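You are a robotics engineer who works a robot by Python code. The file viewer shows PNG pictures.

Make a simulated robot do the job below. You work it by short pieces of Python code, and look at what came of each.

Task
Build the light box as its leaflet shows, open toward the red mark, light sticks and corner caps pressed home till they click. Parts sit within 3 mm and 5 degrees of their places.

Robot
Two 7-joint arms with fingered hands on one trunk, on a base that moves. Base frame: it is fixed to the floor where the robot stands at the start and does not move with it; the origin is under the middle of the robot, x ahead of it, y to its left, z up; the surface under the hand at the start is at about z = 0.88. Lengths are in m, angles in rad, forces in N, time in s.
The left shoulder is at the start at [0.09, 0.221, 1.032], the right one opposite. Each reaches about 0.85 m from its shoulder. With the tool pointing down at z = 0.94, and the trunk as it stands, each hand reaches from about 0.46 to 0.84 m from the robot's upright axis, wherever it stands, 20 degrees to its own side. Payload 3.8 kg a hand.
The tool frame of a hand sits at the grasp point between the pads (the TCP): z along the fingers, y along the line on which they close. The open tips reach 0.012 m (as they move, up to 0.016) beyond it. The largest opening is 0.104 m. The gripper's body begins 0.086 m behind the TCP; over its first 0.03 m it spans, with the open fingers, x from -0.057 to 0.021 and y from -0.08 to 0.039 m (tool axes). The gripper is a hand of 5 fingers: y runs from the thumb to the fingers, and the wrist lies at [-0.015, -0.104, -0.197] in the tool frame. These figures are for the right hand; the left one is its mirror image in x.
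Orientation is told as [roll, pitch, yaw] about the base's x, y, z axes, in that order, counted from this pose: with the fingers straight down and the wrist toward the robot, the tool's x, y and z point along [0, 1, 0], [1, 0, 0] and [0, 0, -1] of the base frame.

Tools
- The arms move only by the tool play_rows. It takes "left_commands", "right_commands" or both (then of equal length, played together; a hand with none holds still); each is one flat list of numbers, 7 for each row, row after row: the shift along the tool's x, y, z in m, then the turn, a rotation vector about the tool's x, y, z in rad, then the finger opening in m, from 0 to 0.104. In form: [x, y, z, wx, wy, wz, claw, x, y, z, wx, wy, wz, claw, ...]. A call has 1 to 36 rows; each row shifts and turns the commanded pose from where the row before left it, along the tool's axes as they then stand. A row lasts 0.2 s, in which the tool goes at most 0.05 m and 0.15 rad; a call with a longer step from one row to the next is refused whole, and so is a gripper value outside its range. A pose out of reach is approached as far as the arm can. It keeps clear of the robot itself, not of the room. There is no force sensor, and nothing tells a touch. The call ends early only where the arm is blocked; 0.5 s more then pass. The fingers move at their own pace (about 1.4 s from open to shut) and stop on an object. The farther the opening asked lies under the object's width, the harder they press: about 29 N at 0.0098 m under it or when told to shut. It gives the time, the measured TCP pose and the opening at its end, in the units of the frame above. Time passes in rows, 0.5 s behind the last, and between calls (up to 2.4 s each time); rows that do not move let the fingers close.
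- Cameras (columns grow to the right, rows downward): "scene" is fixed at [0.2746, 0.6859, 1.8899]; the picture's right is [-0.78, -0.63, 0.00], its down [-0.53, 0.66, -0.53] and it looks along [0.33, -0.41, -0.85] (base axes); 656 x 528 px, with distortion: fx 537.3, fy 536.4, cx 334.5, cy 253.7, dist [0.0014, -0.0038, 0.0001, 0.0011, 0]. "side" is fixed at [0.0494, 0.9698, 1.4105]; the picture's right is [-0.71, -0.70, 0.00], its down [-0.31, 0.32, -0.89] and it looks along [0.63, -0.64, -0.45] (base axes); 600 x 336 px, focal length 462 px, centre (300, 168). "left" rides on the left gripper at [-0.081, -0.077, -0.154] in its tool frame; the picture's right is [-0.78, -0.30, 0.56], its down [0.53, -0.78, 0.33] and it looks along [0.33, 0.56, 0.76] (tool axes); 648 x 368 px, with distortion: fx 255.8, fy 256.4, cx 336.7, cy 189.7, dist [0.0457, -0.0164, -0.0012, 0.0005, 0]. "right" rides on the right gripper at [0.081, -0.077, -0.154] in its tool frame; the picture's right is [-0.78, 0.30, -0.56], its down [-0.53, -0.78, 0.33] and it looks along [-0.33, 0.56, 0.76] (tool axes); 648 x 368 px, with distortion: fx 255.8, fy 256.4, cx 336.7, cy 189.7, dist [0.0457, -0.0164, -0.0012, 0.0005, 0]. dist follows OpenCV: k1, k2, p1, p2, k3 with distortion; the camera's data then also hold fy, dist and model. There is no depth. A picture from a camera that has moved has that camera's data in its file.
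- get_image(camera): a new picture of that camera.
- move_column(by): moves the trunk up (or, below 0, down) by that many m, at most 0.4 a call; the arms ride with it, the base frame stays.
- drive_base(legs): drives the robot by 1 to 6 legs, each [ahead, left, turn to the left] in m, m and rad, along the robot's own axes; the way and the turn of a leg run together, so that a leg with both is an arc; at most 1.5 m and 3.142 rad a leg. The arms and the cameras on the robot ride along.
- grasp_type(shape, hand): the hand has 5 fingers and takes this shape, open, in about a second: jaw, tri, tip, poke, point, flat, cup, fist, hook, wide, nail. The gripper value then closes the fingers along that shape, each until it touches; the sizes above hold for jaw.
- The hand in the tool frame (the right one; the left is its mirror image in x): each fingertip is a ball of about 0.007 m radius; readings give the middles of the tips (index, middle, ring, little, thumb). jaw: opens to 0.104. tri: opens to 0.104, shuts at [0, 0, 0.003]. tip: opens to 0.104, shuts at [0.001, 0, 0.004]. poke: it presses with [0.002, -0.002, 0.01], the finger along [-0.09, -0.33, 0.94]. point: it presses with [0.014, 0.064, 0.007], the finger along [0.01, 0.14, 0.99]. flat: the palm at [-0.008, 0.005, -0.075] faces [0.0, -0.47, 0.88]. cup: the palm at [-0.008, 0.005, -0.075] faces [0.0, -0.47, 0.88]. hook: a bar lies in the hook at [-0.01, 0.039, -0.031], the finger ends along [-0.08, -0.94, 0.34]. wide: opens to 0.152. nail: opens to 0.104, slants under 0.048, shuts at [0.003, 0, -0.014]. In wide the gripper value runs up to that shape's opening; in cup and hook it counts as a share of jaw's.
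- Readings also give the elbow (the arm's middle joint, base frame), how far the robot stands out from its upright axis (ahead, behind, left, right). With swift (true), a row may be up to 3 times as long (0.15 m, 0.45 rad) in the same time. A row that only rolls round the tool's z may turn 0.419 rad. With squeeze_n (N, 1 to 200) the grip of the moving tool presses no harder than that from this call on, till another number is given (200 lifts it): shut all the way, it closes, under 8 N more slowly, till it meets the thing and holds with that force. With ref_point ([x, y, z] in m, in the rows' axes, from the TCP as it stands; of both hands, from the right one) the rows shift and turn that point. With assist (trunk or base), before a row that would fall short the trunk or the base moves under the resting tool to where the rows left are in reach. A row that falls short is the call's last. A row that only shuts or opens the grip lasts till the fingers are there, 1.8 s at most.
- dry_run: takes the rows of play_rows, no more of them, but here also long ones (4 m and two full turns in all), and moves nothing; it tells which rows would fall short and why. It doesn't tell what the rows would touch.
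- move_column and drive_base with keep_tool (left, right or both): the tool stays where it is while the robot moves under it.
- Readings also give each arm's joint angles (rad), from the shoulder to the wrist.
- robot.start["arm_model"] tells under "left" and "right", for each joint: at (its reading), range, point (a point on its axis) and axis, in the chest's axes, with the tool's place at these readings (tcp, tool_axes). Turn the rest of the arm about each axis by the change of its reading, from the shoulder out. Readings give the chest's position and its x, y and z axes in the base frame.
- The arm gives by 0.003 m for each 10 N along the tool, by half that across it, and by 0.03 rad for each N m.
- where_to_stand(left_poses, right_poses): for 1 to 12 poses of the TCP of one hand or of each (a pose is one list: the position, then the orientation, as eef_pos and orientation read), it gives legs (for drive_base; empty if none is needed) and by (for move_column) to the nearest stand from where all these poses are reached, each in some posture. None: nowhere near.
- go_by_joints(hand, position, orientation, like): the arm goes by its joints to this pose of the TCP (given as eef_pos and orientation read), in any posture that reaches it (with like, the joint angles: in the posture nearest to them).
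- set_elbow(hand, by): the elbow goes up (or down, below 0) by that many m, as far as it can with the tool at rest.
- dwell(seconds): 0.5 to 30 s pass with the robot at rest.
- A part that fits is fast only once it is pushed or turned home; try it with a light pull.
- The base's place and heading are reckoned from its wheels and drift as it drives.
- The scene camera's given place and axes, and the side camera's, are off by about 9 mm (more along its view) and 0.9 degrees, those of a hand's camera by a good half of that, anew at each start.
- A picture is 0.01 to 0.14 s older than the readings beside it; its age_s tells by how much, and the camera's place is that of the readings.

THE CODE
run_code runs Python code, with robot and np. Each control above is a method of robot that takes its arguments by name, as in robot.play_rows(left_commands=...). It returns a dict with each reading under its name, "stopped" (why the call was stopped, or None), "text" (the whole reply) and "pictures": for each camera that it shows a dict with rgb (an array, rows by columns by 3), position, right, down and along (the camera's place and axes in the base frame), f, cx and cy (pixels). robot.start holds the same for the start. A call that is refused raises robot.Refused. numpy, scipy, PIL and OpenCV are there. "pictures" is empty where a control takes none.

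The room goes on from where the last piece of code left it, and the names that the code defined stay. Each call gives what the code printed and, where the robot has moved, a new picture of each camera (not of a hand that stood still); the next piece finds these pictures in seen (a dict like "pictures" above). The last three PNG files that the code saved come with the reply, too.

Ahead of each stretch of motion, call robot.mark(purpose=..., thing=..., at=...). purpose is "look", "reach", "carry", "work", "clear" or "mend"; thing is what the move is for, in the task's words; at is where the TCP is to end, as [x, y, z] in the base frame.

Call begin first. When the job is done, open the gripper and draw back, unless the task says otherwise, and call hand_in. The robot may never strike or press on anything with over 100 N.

Request:
begin()

```text
The code runs in /workdir/runs/start0.
time_s: 0.0
left_eef_pos: [0.4089, 0.2876, 1.1772]
left_orientation: [0.0, 0.0, 0.001]
left_grip_width: 0.104
left_shape: jaw
left_fingertips: [[-0.0061, 0.0576, 0.0031], [0.0104, 0.059, 0.0039], [0.0277, 0.0602, -0.0001], [0.0427, 0.0571, -0.0189], [-0.0001, -0.0593, 0.0017]]
left_joint angles: [2.414, 1.164, -1.038, 1.887, 1.684, -2.011, 0.738]
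left_elbow: [0.1983, 0.4806, 1.1189]
right_eef_pos: [0.525, -0.0505, 1.1065]
right_orientation: [0.0, 0.0, 0.0]
right_grip_width: 0.1036
right_shape: jaw
right_fingertips: [[0.0068, 0.0584, 0.0034], [-0.0115, 0.0586, 0.0039], [-0.0273, 0.0591, -0.0009], [-0.0424, 0.0568, -0.019], [-0.0001, -0.0584, 0.003]]
right_joint angles: [2.072, 0.431, -0.995, 1.696, -1.941, 1.976, -2.068]
right_elbow: [0.3538, -0.3193, 1.1061]
trunk travel left (down, up): [-0.125, 0.331]
robot x, y, heading: [-0.0003, -0.0024, -0.0]
stands out: [0.601, 0.316, 0.553, 0.396]
chest position: [0.051, -0.0003, 1.0439]
chest axes: [[0.9593, 0.0, -0.2825], [0.0, 1.0, -0.0001], [0.2825, 0.0001, 0.9593]]
at 0 s; pictures: scene, right, left, side
```

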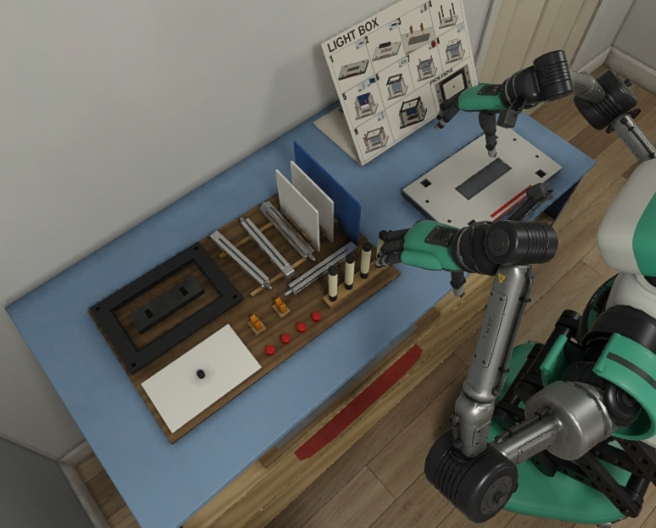

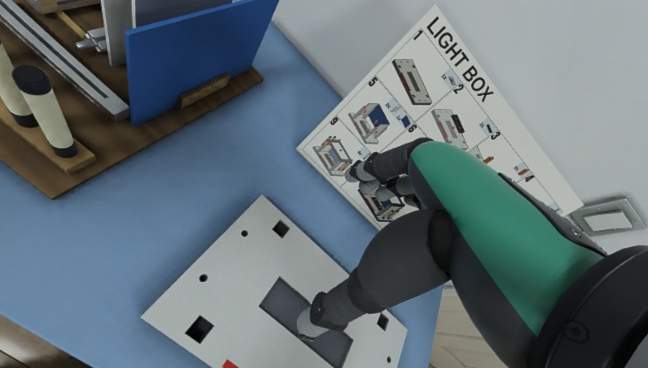

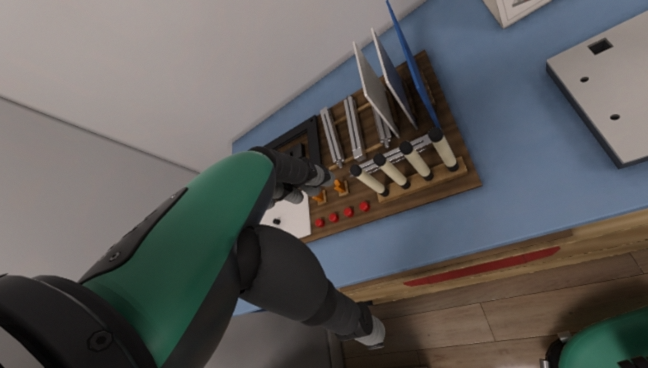

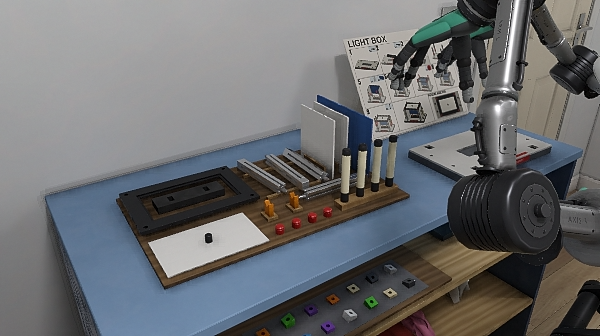

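```python
import cv2, numpy as np, json
from PIL import Image
print(robot.start.keys())
print(robot.start['text'])
P=robot.start['pictures']
for k,v in P.items():
    print(k,{a:(b if a!='rgb' else b.shape) for a,b in v.items()})
print(robot.start['arm_model'])
def crop(img,x0,y0,x1,y1,s,name):
    c=img[y0:y1,x0:x1]
    c=cv2.resize(c,None,fx=s,fy=s,interpolation=cv2.INTER_CUBIC)
    Image.fromarray(c).save(name)
crop(P['scene']['rgb'],310,0,500,175,6,'a.png')
crop(P['right']['rgb'],285,0,600,235,4,'b.png')
crop(P['side']['rgb'],335,20,485,145,7,'c.png')
```

```text
dict_keys(['stopped', 'text', 'time_s', 'left_eef_pos', 'left_orientation', 'left_grip_width', 'left_shape', 'left_fingertips', 'left_joint angles', 'left_elbow', 'right_eef_pos', 'right_orientation', 'right_grip_width', 'right_shape', 'right_fingertips', 'right_joint angles', 'right_elbow', 'trunk travel left (down, up)', 'robot x, y, heading', 'stands out', 'chest position', 'chest axes', 'pictures', 'arm_model'])
time_s: 0.0
left_eef_pos: [0.4089, 0.2876, 1.1772]
left_orientation: [0.0, 0.0, 0.001]
left_grip_width: 0.104
left_shape: jaw
left_fingertips: [[-0.0061, 0.0576, 0.0031], [0.0104, 0.059, 0.0039], [0.0277, 0.0602, -0.0001], [0.0427, 0.0571, -0.0189], [-0.0001, -0.0593, 0.0017]]
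left_joint angles: [2.414, 1.164, -1.038, 1.887, 1.684, -2.011, 0.738]
left_elbow: [0.1983, 0.4806, 1.1189]
right_eef_pos: [0.525, -0.0505, 1.1065]
right_orientation: [0.0, 0.0, 0.0]
right_grip_width: 0.1036
right_shape: jaw
right_fingertips: [[0.0068, 0.0584, 0.0034], [-0.0115, 0.0586, 0.0039], [-0.0273, 0.0591, -0.0009], [-0.0424, 0.0568, -0.019], [-0.0001, -0.0584, 0.003]]
right_joint angles: [2.072, 0.431, -0.995, 1.696, -1.941, 1.976, -2.068]
right_elbow: [0.3538, -0.3193, 1.1061]
trunk travel left (down, up): [-0.125, 0.331]
robot x, y, heading: [-0.0003, -0.0024, -0.0]
stands out: [0.601, 0.316, 0.553, 0.396]
chest position: [0.051, -0.0003, 1.0439]
chest axes: [[0.9593, 0.0, -0.2825], [0.0, 1.0, -0.0001], [0.2825, 0.0001, 0.9593]]
scene {'position': array([0.2746, 0.6859, 1.8899]), 'right': array([-0.7796, -0.6262,  0.    ]), 'down': array([-0.5308,  0.6609, -0.5305]), 'along': array([ 0.3322, -0.4136, -0.8477]), 'f': 537.3, 'cx': 334.5, 'cy': 253.7, 'fy': 536.4, 'dist': array([ 0.0014, -0.0038,  0.0001,  0.0011,  0.    ]), 'model': 'radial', 'age_s': 0.057, 'rgb': (528, 656, 3)}
right {'position': array([0.4478, 0.031 , 1.2612]), 'right': array([ 0.2962, -0.7763,  0.5566]), 'down': array([-0.7771, -0.5346, -0.3322]), 'along': array([ 0.5554, -0.3341, -0.7615]), 'f': 255.8, 'cx': 336.7, 'cy': 189.7, 'fy': 256.4, 'dist': array([ 0.0457, -0.0164, -0.0012,  0.0005,  0.    ]), 'model': 'radial', 'age_s': 0.034, 'rgb': (368, 648, 3)}
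left {'position': array([0.3333, 0.2071, 1.332 ]), 'right': array([-0.2957, -0.7768, -0.5558]), 'down': array([-0.7772,  0.534 , -0.3328]), 'along': array([ 0.5554,  0.3336, -0.7617]), 'f': 255.8, 'cx': 336.7, 'cy': 189.7, 'fy': 256.4, 'dist': array([ 0.0457, -0.0164, -0.0012,  0.0005,  0.    ]), 'model': 'radial', 'age_s': 0.041, 'rgb': (368, 648, 3)}
side {'position': array([0.0494, 0.9698, 1.4105]), 'right': array([-0.7112, -0.703 ,  0.    ]), 'down': array([-0.3142,  0.3179, -0.8946]), 'along': array([ 0.6289, -0.6362, -0.4469]), 'f': 461.6, 'cx': 300.0, 'cy': 168.0, 'age_s': 0.068, 'rgb': (336, 600, 3)}
{'left': {'at': [2.41466, 1.16483, -1.0383, 1.8867, 1.68424, -2.0101, 0.73775], 'range': [[-1.15192, 2.96706], [-0.40143, 2.56563], [-2.56563, 2.56563], [0.03491, 2.51327], [-2.86234, 2.86234], [-2.00713, 2.00713], [-3.00197, 3.00197]], 'point': [[0.0396, 0.152, 0.0002], [0.0396, 0.221, 0.0002], [0.0626, 0.3015, 0.0261], [0.1205, 0.4792, 0.1139], [0.1353, 0.438, 0.2137], [0.1482, 0.3022, 0.3902], [0.1923, 0.3022, 0.3574]], 'axis': [[0.0, -1.0, -0.0001], [-0.7474, -0.0001, 0.6644], [-0.2623, -0.9187, -0.2952], [0.9538, -0.2004, -0.2238], [-0.0577, 0.6089, -0.7912], [-0.401, -0.7399, -0.5402], [-0.8029, 0.0, 0.5961]], 'slides': [False, False, False, False, False, False, False], 'tcp': [0.3041, 0.2873, 0.2305], 'tool_axes': [[0.0, 1.0, 0.0001], [0.9593, 0.0, 0.2825], [0.2825, 0.0001, -0.9593]]}, 'right': {'at': [2.07171, 0.43127, -0.99466, 1.69559, -1.94098, 1.97484, -2.06839], 'range': [[-1.15192, 2.96706], [-0.40143, 2.56563], [-2.56563, 2.56563], [0.03491, 2.51327], [-2.86234, 2.86234], [-2.00713, 2.00713], [-3.00197, 3.00197]], 'point': [[0.0396, -0.1522, 0.0002], [0.0396, -0.2212, 0.0002], [0.1094, -0.2578, 0.0384], [0.2736, -0.3207, 0.1468], [0.2915, -0.2454, 0.2235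], [0.2795, -0.0652, 0.3544], [0.3236, -0.0652, 0.3216]], 'axis': [[0.0, -1.0, -0.0001], [0.4805, 0.0001, -0.877], [0.7967, -0.418, 0.4365], [-0.6026, -0.495, 0.6259], [-0.054, 0.8079, 0.5869], [-0.5243, 0.4773, -0.7052], [0.8026, 0.0002, -0.5965]], 'slides': [False, False, False, False, False, False, False], 'tcp': [0.4353, -0.0502, 0.1947], 'tool_axes': [[-0.0002, 1.0, 0.0001], [0.9594, 0.0002, 0.282], [0.282, 0.0002, -0.9594]]}}
at 0 s; pictures: a.png, b.png, c.png
```

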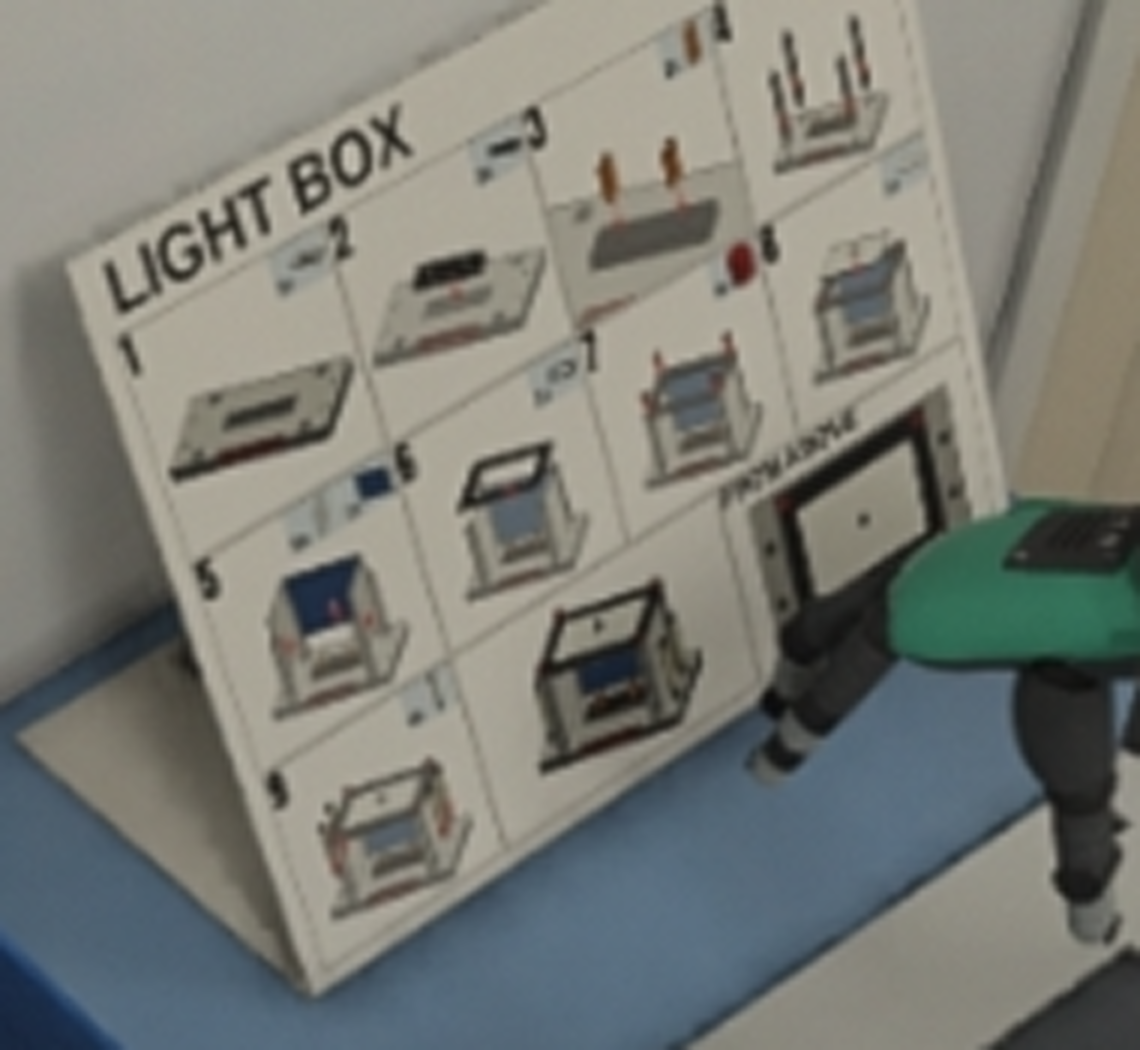

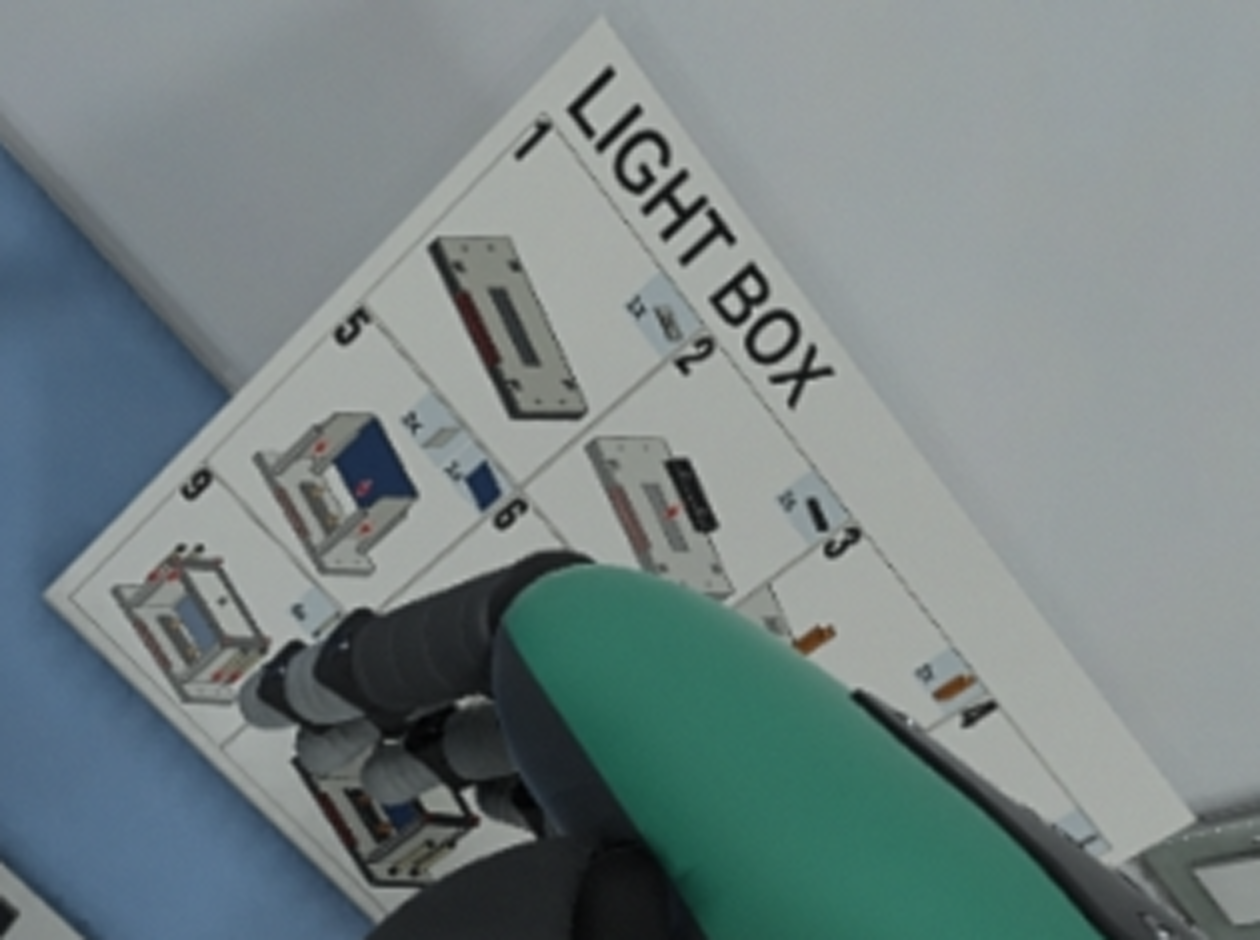

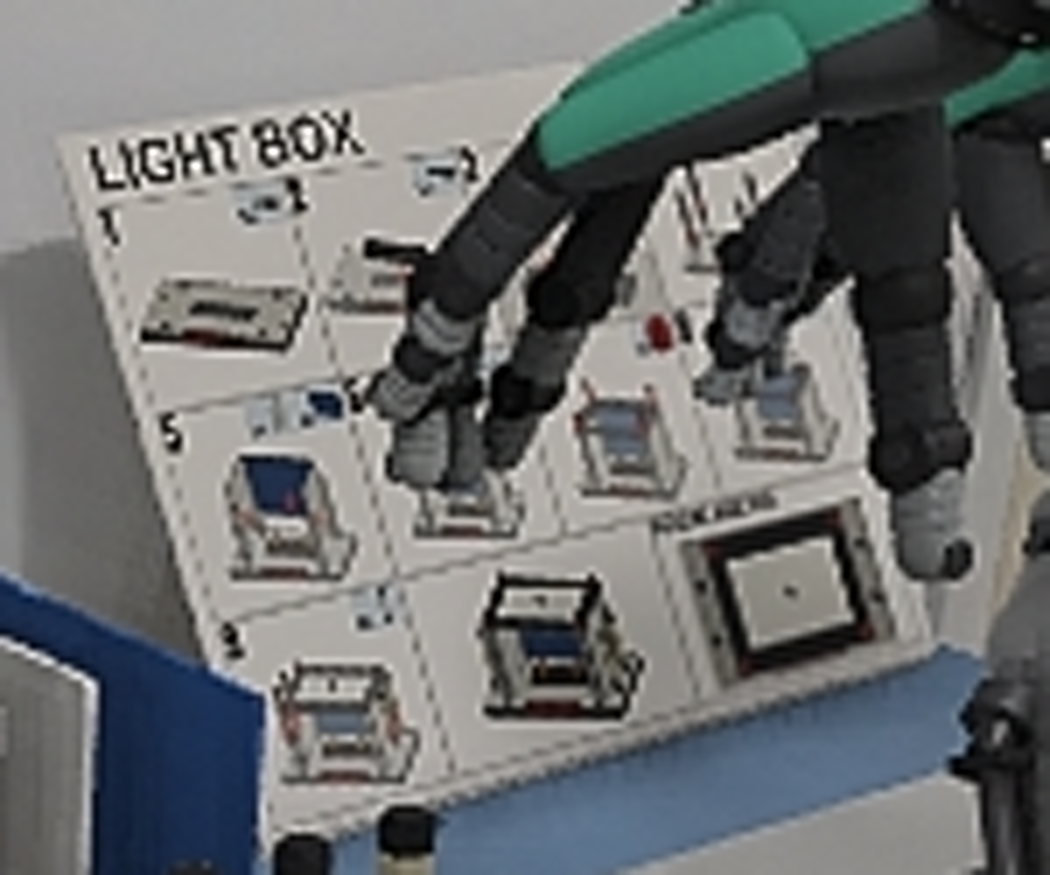

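```python
crop(P['scene']['rgb'],190,130,410,370,5,'a.png')
crop(P['scene']['rgb'],80,225,290,450,5,'b.png')
crop(P['side']['rgb'],110,85,420,295,4,'c.png')
```

```text
at 0 s; pictures: a.png, b.png, c.png
```

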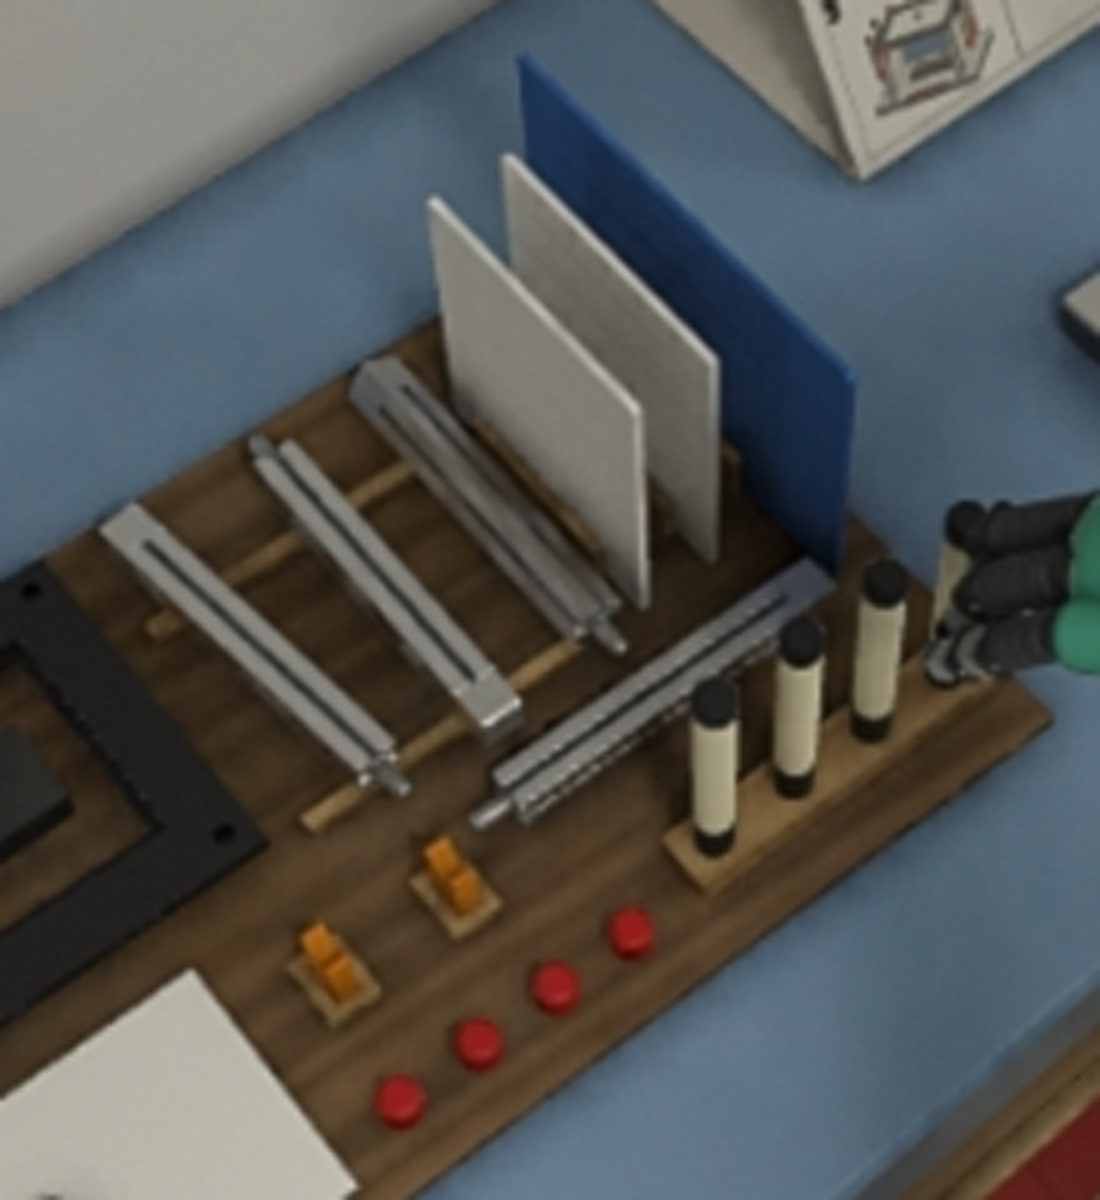

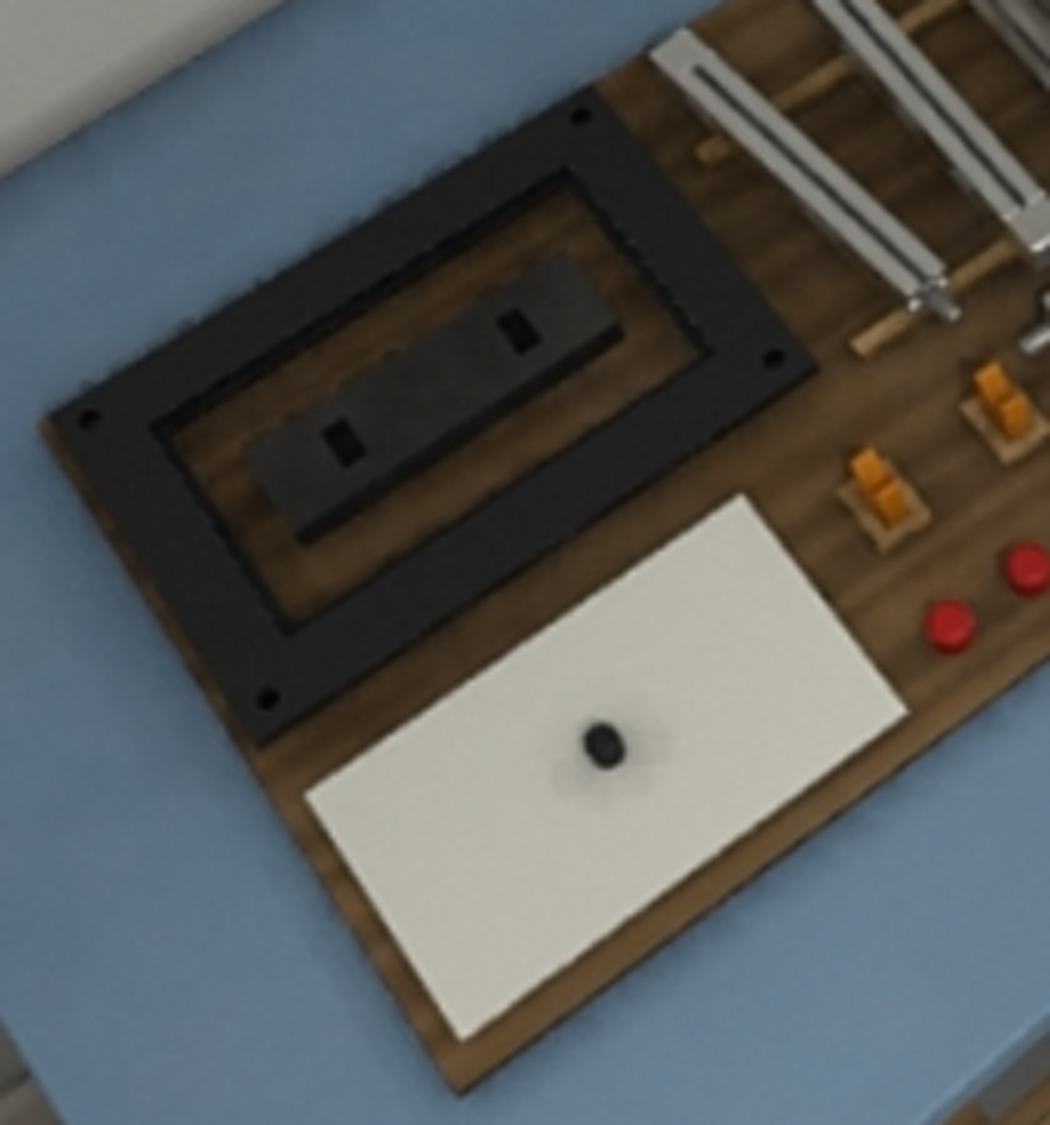

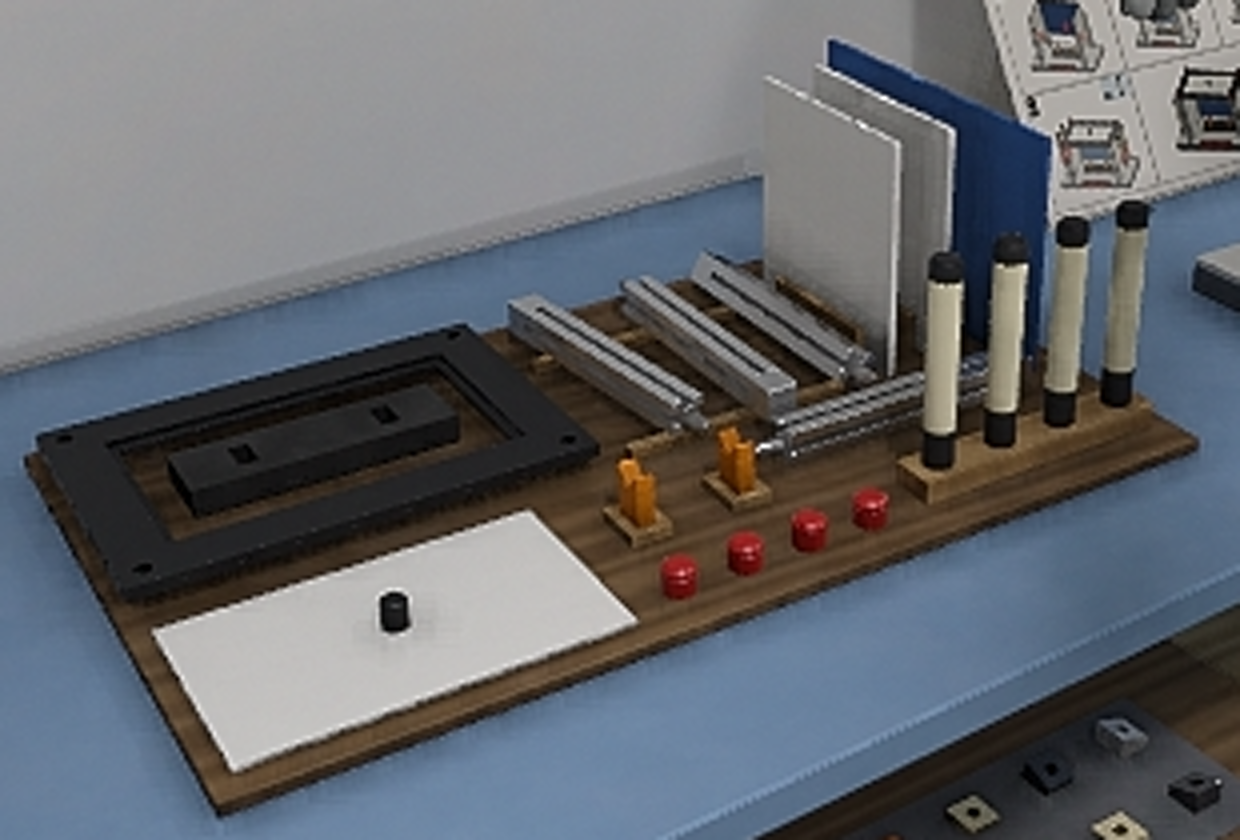

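```python
crop(P['left']['rgb'],255,0,495,245,5,'a.png')
crop(P['right']['rgb'],0,0,290,210,4,'b.png')
crop(P['scene']['rgb'],390,110,600,250,6,'c.png')
```

```text
at 0 s; pictures: a.png, b.png, c.png
```

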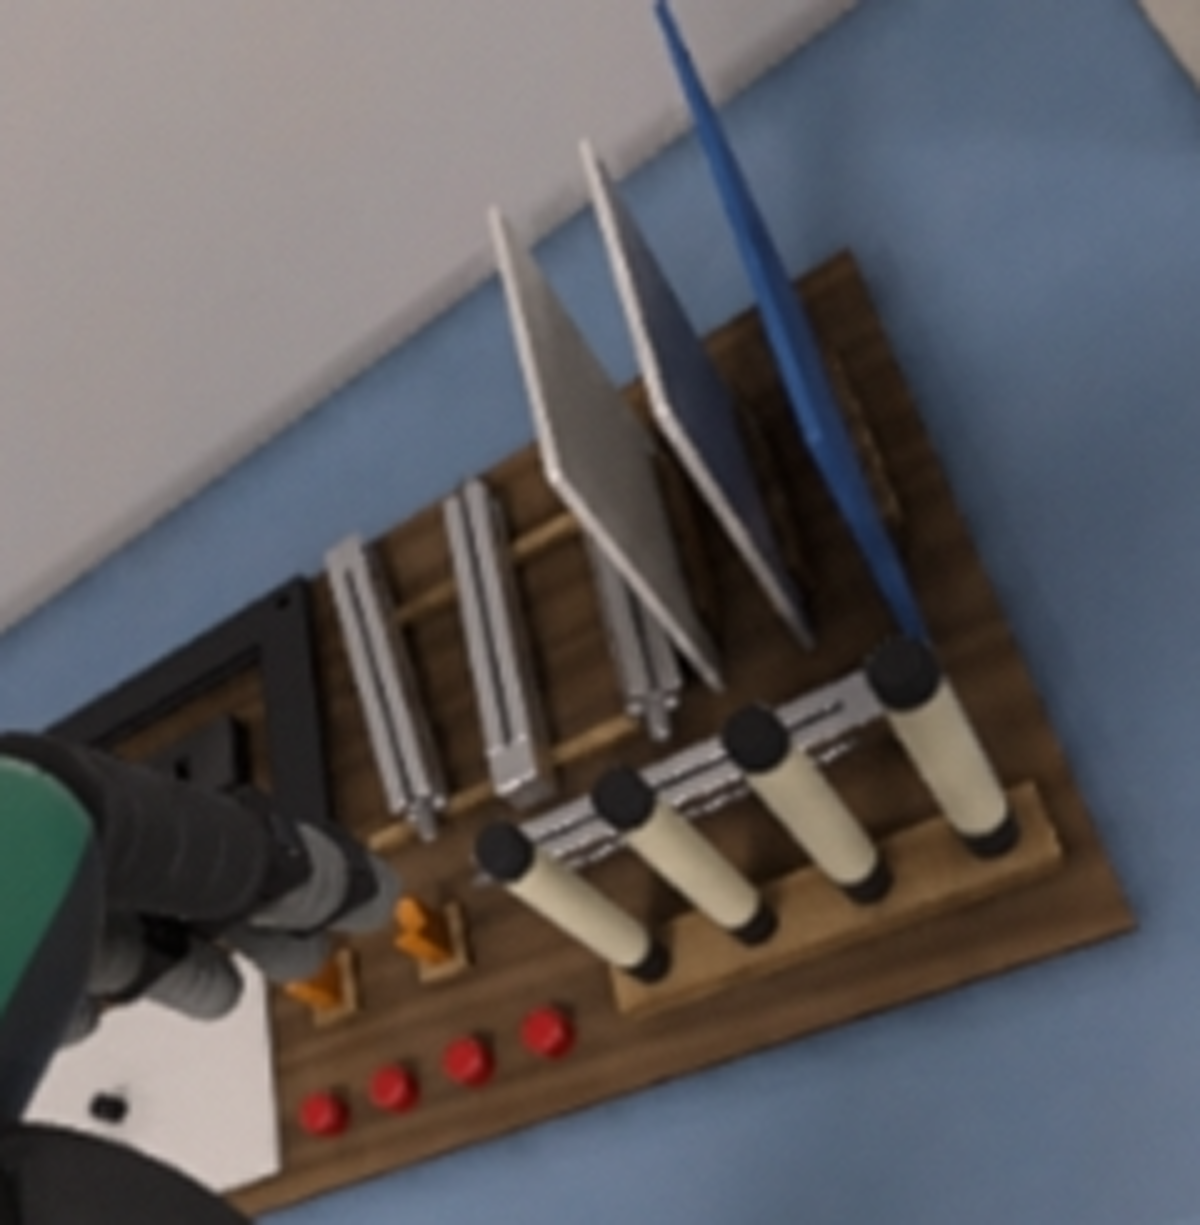

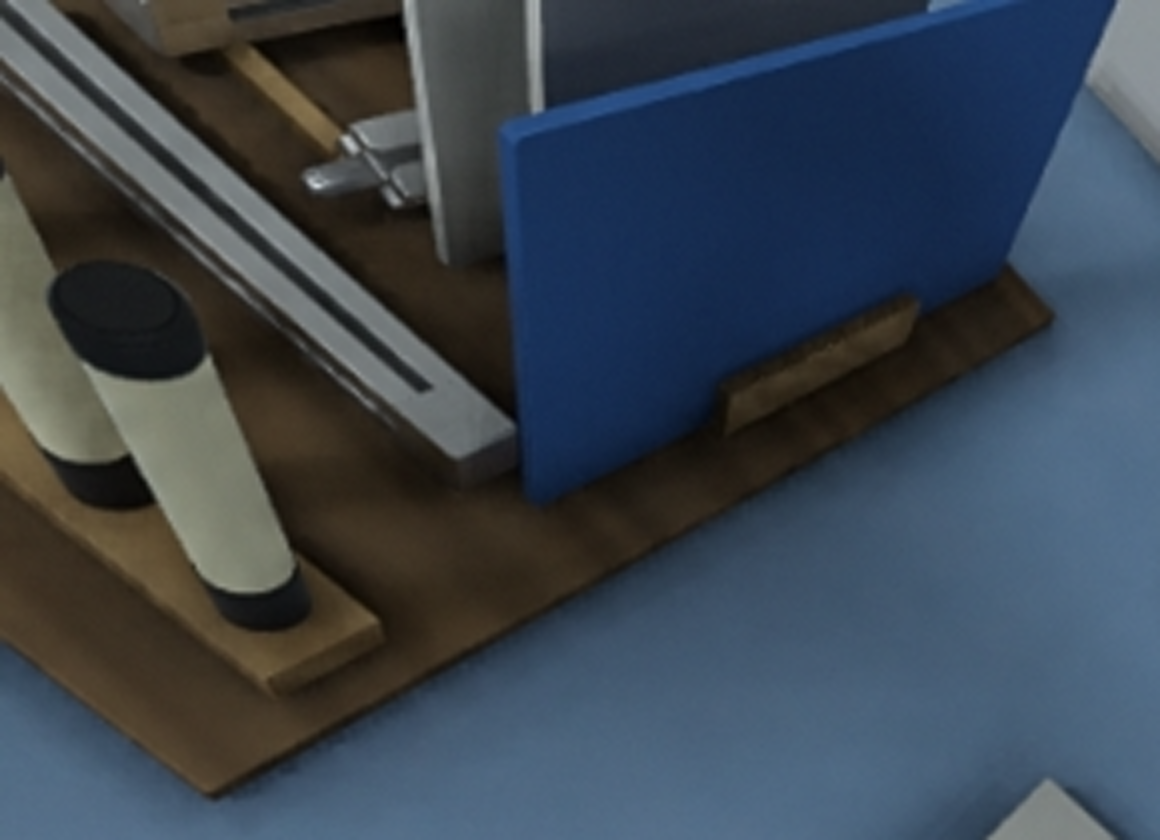

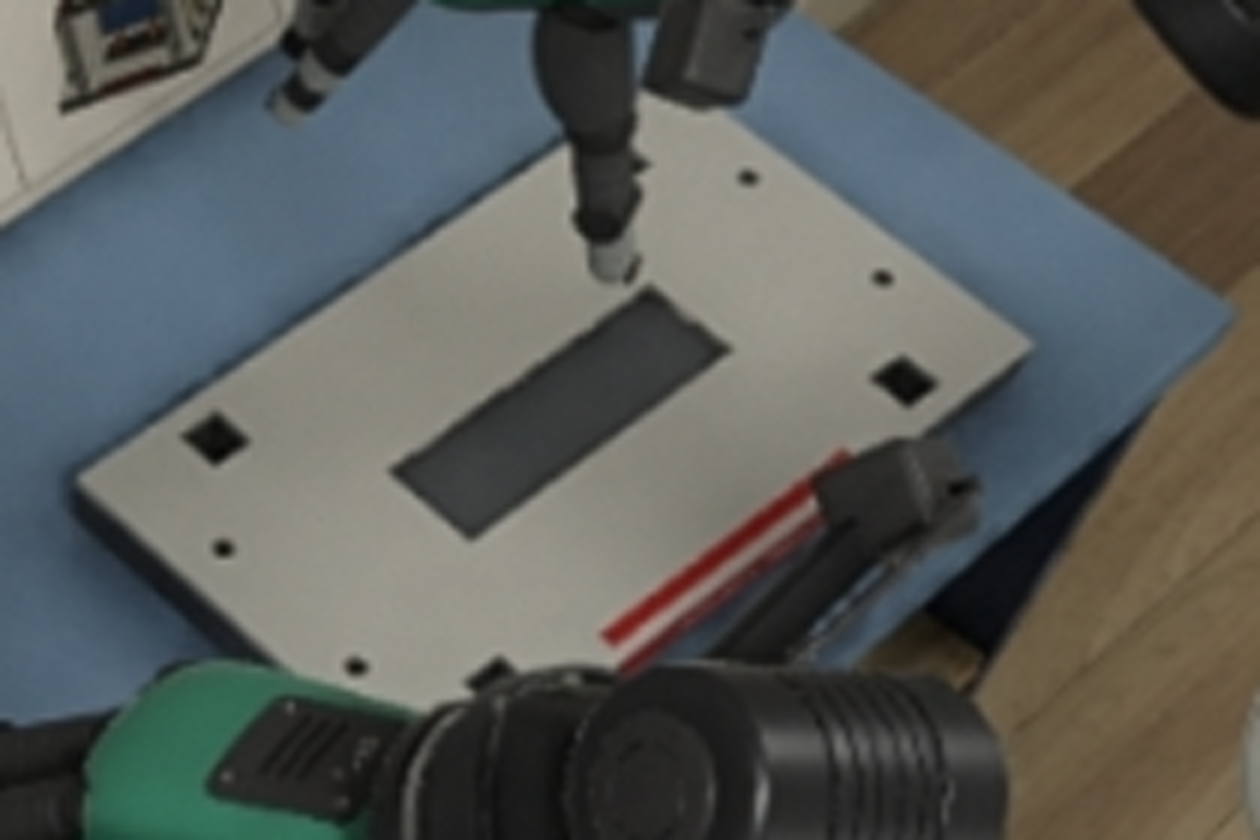

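```python
import time, os, pickle
print(os.getcwd())
from scipy.spatial.transform import Rotation as Rot
from scipy.optimize import least_squares
np.set_printoptions(precision=4,suppress=True,linewidth=160)
r=robot.get_image(camera='scene'); print(r.keys(), r['text'])
def grab(cam,n=6):
    acc=None
    for i in range(n):
        r=robot.get_image(camera=cam); p=r['pictures'][cam]
        acc=p['rgb'].astype(np.float32) if acc is None else acc+p['rgb']
    q=dict(p); q['rgb']=np.clip(acc/n+0.5,0,255).astype(np.uint8); q['rgbf']=acc/n; q['cam']=cam
    return q
t=time.time()
S0={c:grab(c,8) for c in ['scene','side','left','right']}
print(time.time()-t)
def crop(img,x0,y0,x1,y1,s,name,gamma=1.0):
    c=img[y0:y1,x0:x1].astype(np.float32)
    c=255*(c/255)**gamma
    c=cv2.resize(c,None,fx=s,fy=s,interpolation=cv2.INTER_LANCZOS4)
    Image.fromarray(np.clip(c,0,255).astype(np.uint8)).save(name)
crop(S0['scene']['rgbf'],310,0,500,175,6,'a.png')
print(robot.get_image(camera='scene')['text'])
```

```text
/workdir/runs/start0
dict_keys(['stopped', 'text', 'taken', 'pictures']) taken
21.91892671585083
taken
at 0 s; pictures: a.png
```

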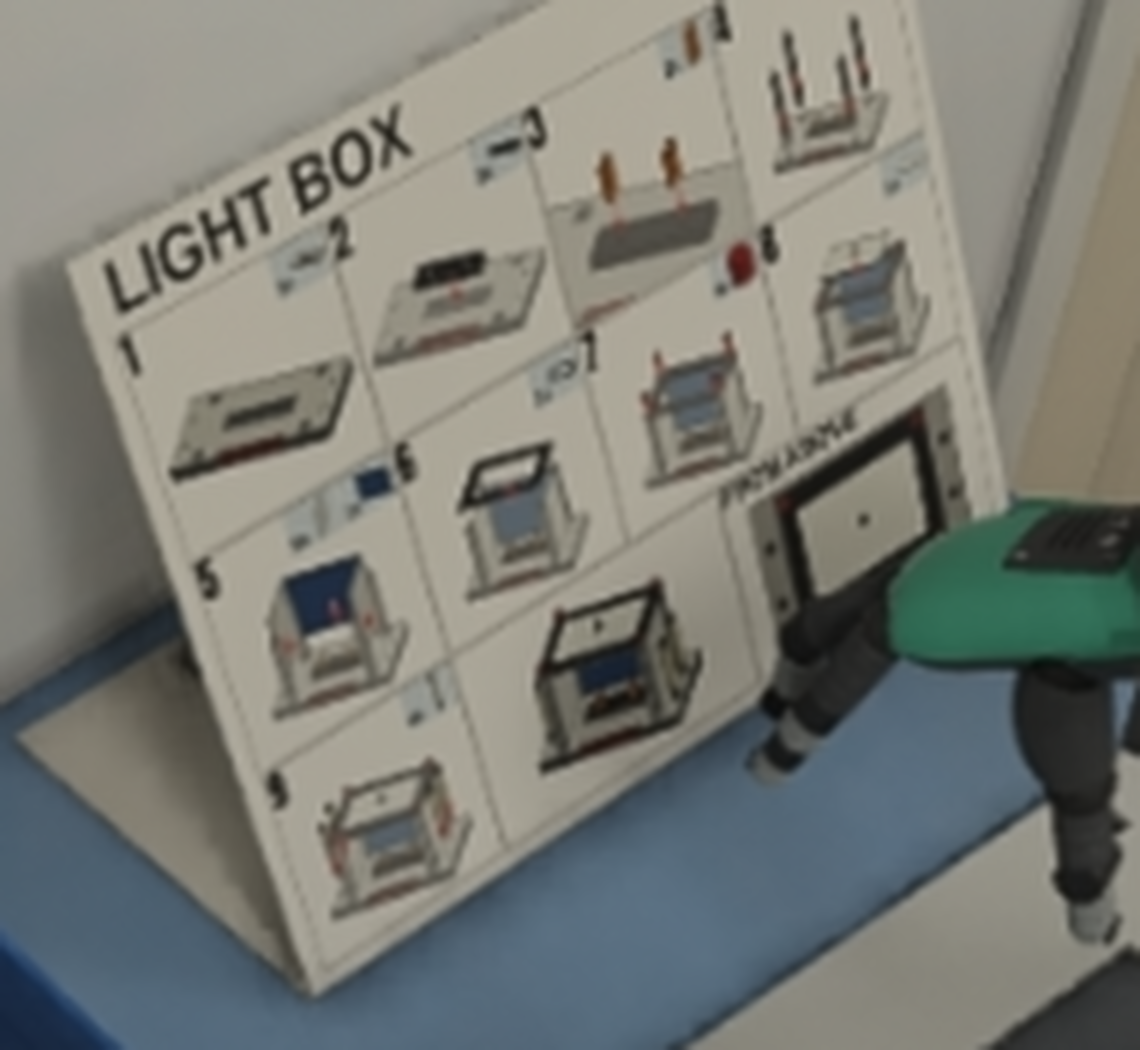

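```python
lib = r'''
import cv2, numpy as np
from PIL import Image
from scipy.spatial.transform import Rotation as Rot
from scipy.optimize import least_squares
def camK(p):
    K=np.array([[p['f'],0,p['cx']],[0,p.get('fy',p['f']),p['cy']],[0,0,1.]])
    return K,np.array(p.get('dist',np.zeros(5)),float)
def orth(R):
    u,_,vt=np.linalg.svd(R); return u@vt
CAL={c:np.zeros(6) for c in ['scene','side','left','right']}
def campose(p,cal=None):
    R=orth(np.array([p['right'],p['down'],p['along']],float).T); t=np.array(p['position'],float)
    d=(CAL if cal is None else cal)[p['cam']]
    t=t+R@d[:3]; R=R@Rot.from_rotvec(d[3:6]).as_matrix()
    if 'fix' in p:
        F=p['fix']; t=F[:3,:3]@t+F[:3,3]; R=F[:3,:3]@R
    return R,t
def proj(p,X,cal=None):
    R,t=campose(p,cal); K,D=camK(p)
    X=np.asarray(X,float); one=X.ndim==1
    Xc=(X.reshape(-1,3)-t)@R
    x=Xc[:,0]/Xc[:,2]; y=Xc[:,1]/Xc[:,2]; r2=x*x+y*y
    k1,k2,p1,p2,k3=D
    r2c=np.minimum(r2,3.0)
    g=1+k1*r2c+k2*r2c**2+k3*r2c**3
    xd=x*g+2*p1*x*y+p2*(r2+2*x*x); yd=y*g+p1*(r2+2*y*y)+2*p2*x*y
    uv=np.stack([K[0,0]*xd+K[0,2],K[1,1]*yd+K[1,2]],1)
    return uv[0] if one else uv
def ray(p,uv,cal=None):
    R,t=campose(p,cal); K,D=camK(p)
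    n=cv2.undistortPointsIter(np.array(uv,float).reshape(1,1,2),K,D,None,None,(3,50,1e-9)).ravel()
    d=R@np.array([n[0],n[1],1.]); return t,d/np.linalg.norm(d)
def onz(p,uv,z):
    t,d=ray(p,uv); return t+d*(z-t[2])/d[2]
def onplane(p,uv,p0,n):
    t,d=ray(p,uv); return t+d*np.dot(np.array(p0)-t,n)/np.dot(d,n)
def tri(obs):
    A=np.zeros((3,3)); b=np.zeros(3)
    for p,uv in obs:
        t,d=ray(p,uv); M=np.eye(3)-np.outer(d,d); A+=M; b+=M@t
    X=np.linalg.solve(A,b)
    r=least_squares(lambda X:np.concatenate([proj(p,X)-np.array(uv) for p,uv in obs]),X)
    return r.x,np.round(r.fun,1)
def view(p,x0,y0,x1,y1,s,name=None,gamma=1.0,step=10,pts=None,lines=None,gain=1.0,grid=False):
    img=p['rgbf'] if 'rgbf' in p else p['rgb']
    H,W=img.shape[:2]; x0=int(max(0,x0));y0=int(max(0,y0));x1=int(min(W,x1));y1=int(min(H,y1))
    c=img[y0:y1,x0:x1].astype(np.float32)
    c=255*(np.clip(c*gain,0,255)/255)**gamma
    c=np.ascontiguousarray(np.clip(cv2.resize(c,None,fx=s,fy=s,interpolation=cv2.INTER_CUBIC),0,255).astype(np.uint8))
    f=lambda u,v:((u-x0+0.5)*s-0.5,(v-y0+0.5)*s-0.5)
    for u in range((x0//step+1)*step,x1,step):
        a=int(round(f(u,0)[0])); cv2.line(c,(a,0),(a,8),(255,255,0),1); cv2.putText(c,str(u),(a-12,20),0,0.38,(255,255,0),1,cv2.LINE_AA)
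        if grid:
            for v in range((y0//step+1)*step,y1,step):
                b=int(round(f(0,v)[1])); cv2.circle(c,(a,b),1,(0,255,255),-1)
    for v in range((y0//step+1)*step,y1,step):
        b=int(round(f(0,v)[1])); cv2.line(c,(0,b),(8,b),(255,255,0),1); cv2.putText(c,str(v),(10,b+4),0,0.38,(255,255,0),1,cv2.LINE_AA)
    if lines is not None:
        for L in lines:
            col=(0,255,0)
            if isinstance(L,tuple): L,col=L
            L=np.asarray(L,float)
            if L.shape[1]==3:
                L=np.concatenate([np.linspace(L[i],L[i+1],6) for i in range(len(L)-1)]); L=proj(p,L)
            q=np.array([f(u,v) for u,v in L])
            if np.abs(q).max()<1e5: cv2.polylines(c,[np.round(q*16).astype(np.int32)],False,col,1,cv2.LINE_AA,4)
    if pts is not None:
        for q in pts:
            q=np.asarray(q,float)
            if len(q)==3: q=proj(p,q)
            a,b=f(*q)
            if abs(a)+abs(b)<1e5: cv2.drawMarker(c,(int(round(a)),int(round(b))),(255,0,255),cv2.MARKER_CROSS,9,1)
    if name: Image.fromarray(c).save(name)
    return c
def unz(x0,y0,s,a,b):
    return np.array([(a+0.5)/s-0.5+x0,(b+0.5)/s-0.5+y0])
def ortho(p,z,xr,yr,res=0.0005,name=None,gamma=1.0,gain=1.0,step=0.02,lines=None,pts=None):
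    # top view: picture up = +x, picture left = +y
    xs=np.arange(xr[1],xr[0],-res); ys=np.arange(yr[1],yr[0],-res)
    Y,X=np.meshgrid(ys,xs); Pw=np.stack([X.ravel(),Y.ravel(),np.full(X.size,z)],1)
    uv=proj(p,Pw).astype(np.float32)
    img=(p['rgbf'] if 'rgbf' in p else p['rgb']).astype(np.float32)
    c=cv2.remap(img,uv[:,0].reshape(X.shape),uv[:,1].reshape(X.shape),cv2.INTER_CUBIC)
    c=np.ascontiguousarray(np.clip(255*(np.clip(c*gain,0,255)/255)**gamma,0,255).astype(np.uint8))
    for y in np.arange(np.ceil(yr[0]/step)*step,yr[1],step):
        a=int(round((yr[1]-y)/res)); cv2.line(c,(a,0),(a,8),(255,255,0),1); cv2.putText(c,'%d'%round(y*1000),(a-12,20),0,0.36,(255,255,0),1,cv2.LINE_AA)
    for x in np.arange(np.ceil(xr[0]/step)*step,xr[1],step):
        b=int(round((xr[1]-x)/res)); cv2.line(c,(0,b),(8,b),(255,255,0),1); cv2.putText(c,'%d'%round(x*1000),(10,b+4),0,0.36,(255,255,0),1,cv2.LINE_AA)
    if lines is not None:
        for L in lines:
            q=np.array([((yr[1]-a[1])/res,(xr[1]-a[0])/res) for a in L]); cv2.polylines(c,[np.round(q*16).astype(np.int32)],False,(0,255,0),1,cv2.LINE_AA,4)
    if pts is not None:
        for a in pts: cv2.drawMarker(c,(int(round((yr[1]-a[1])/res)),int(round((xr[1]-a[0])/res))),(255,0,255),cv2.MARKER_CROSS,9,1)
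    if name: Image.fromarray(c).save(name)
    return c
def tile(imgs,name,cols=None):
    cols=cols or len(imgs); h=max(i.shape[0] for i in imgs); w=max(i.shape[1] for i in imgs)
    rows=(len(imgs)+cols-1)//cols; o=np.zeros((rows*(h+4),cols*(w+4),3),np.uint8)
    for k,i in enumerate(imgs): o[(k//cols)*(h+4):(k//cols)*(h+4)+i.shape[0],(k%cols)*(w+4):(k%cols)*(w+4)+i.shape[1]]=i
    Image.fromarray(o).save(name)
'''
open('lib.py','w').write(lib); exec(lib)
ortho(S0['scene'],0.89,(0.3,0.95),(-0.4,0.95),0.001,'a.png',step=0.05)
ortho(S0['side'],0.89,(0.3,0.95),(-0.4,0.95),0.001,'b.png',step=0.05)
```

```text
at 0 s; pictures: a.png, b.png
```

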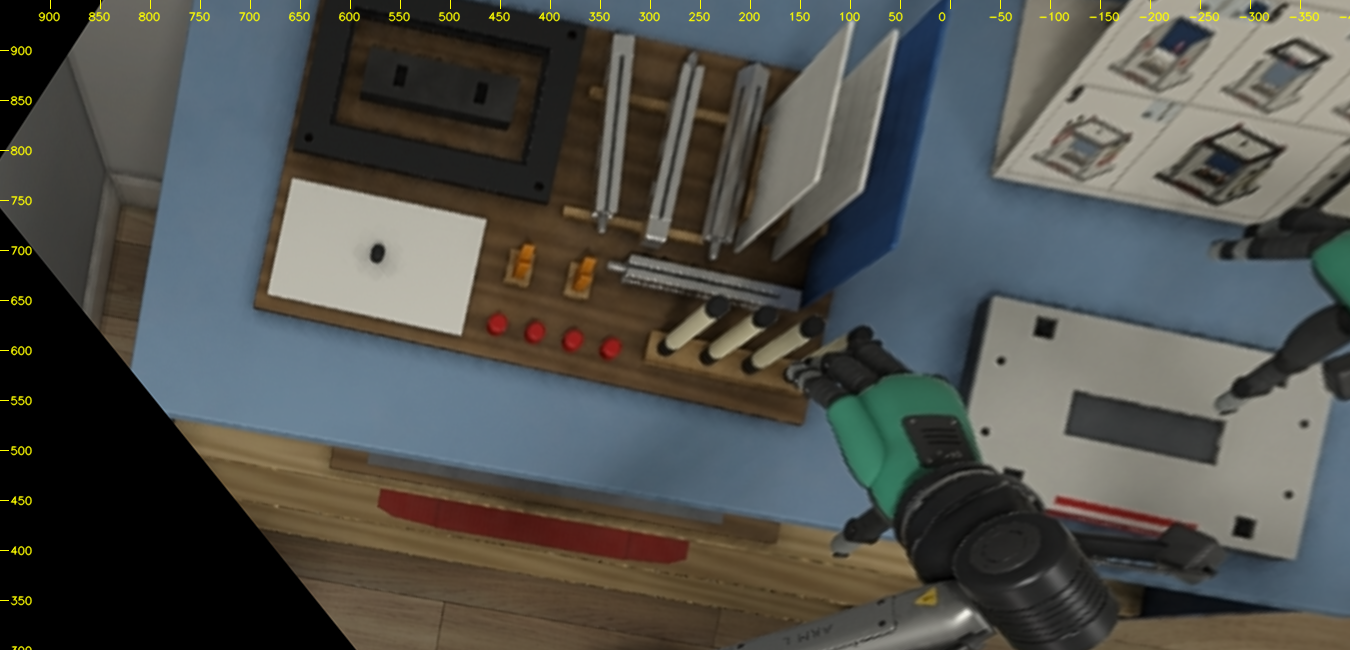

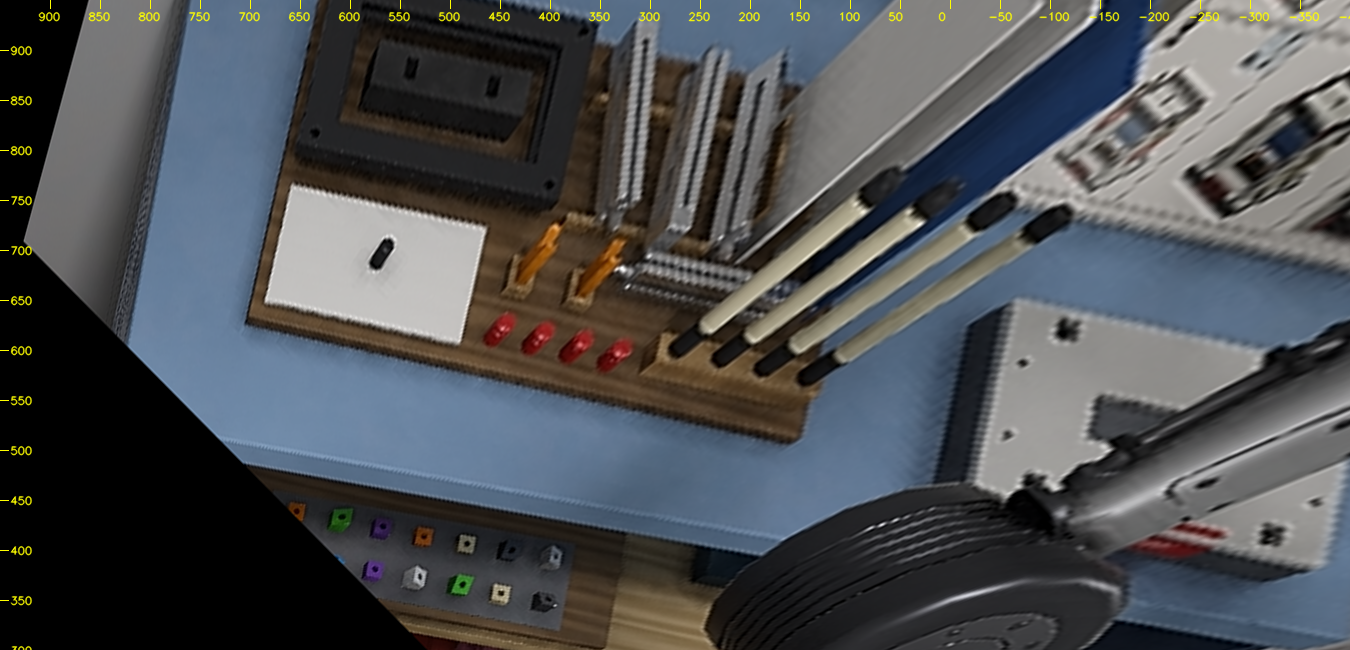

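```python
view(S0['right'],130,185,430,368,4,'a.png',step=20)
view(S0['left'],520,0,648,180,6,'b.png',step=20)
view(S0['side'],395,115,590,185,7,'c.png',step=20)
```

```text
at 0 s; pictures: a.png, b.png, c.png
```

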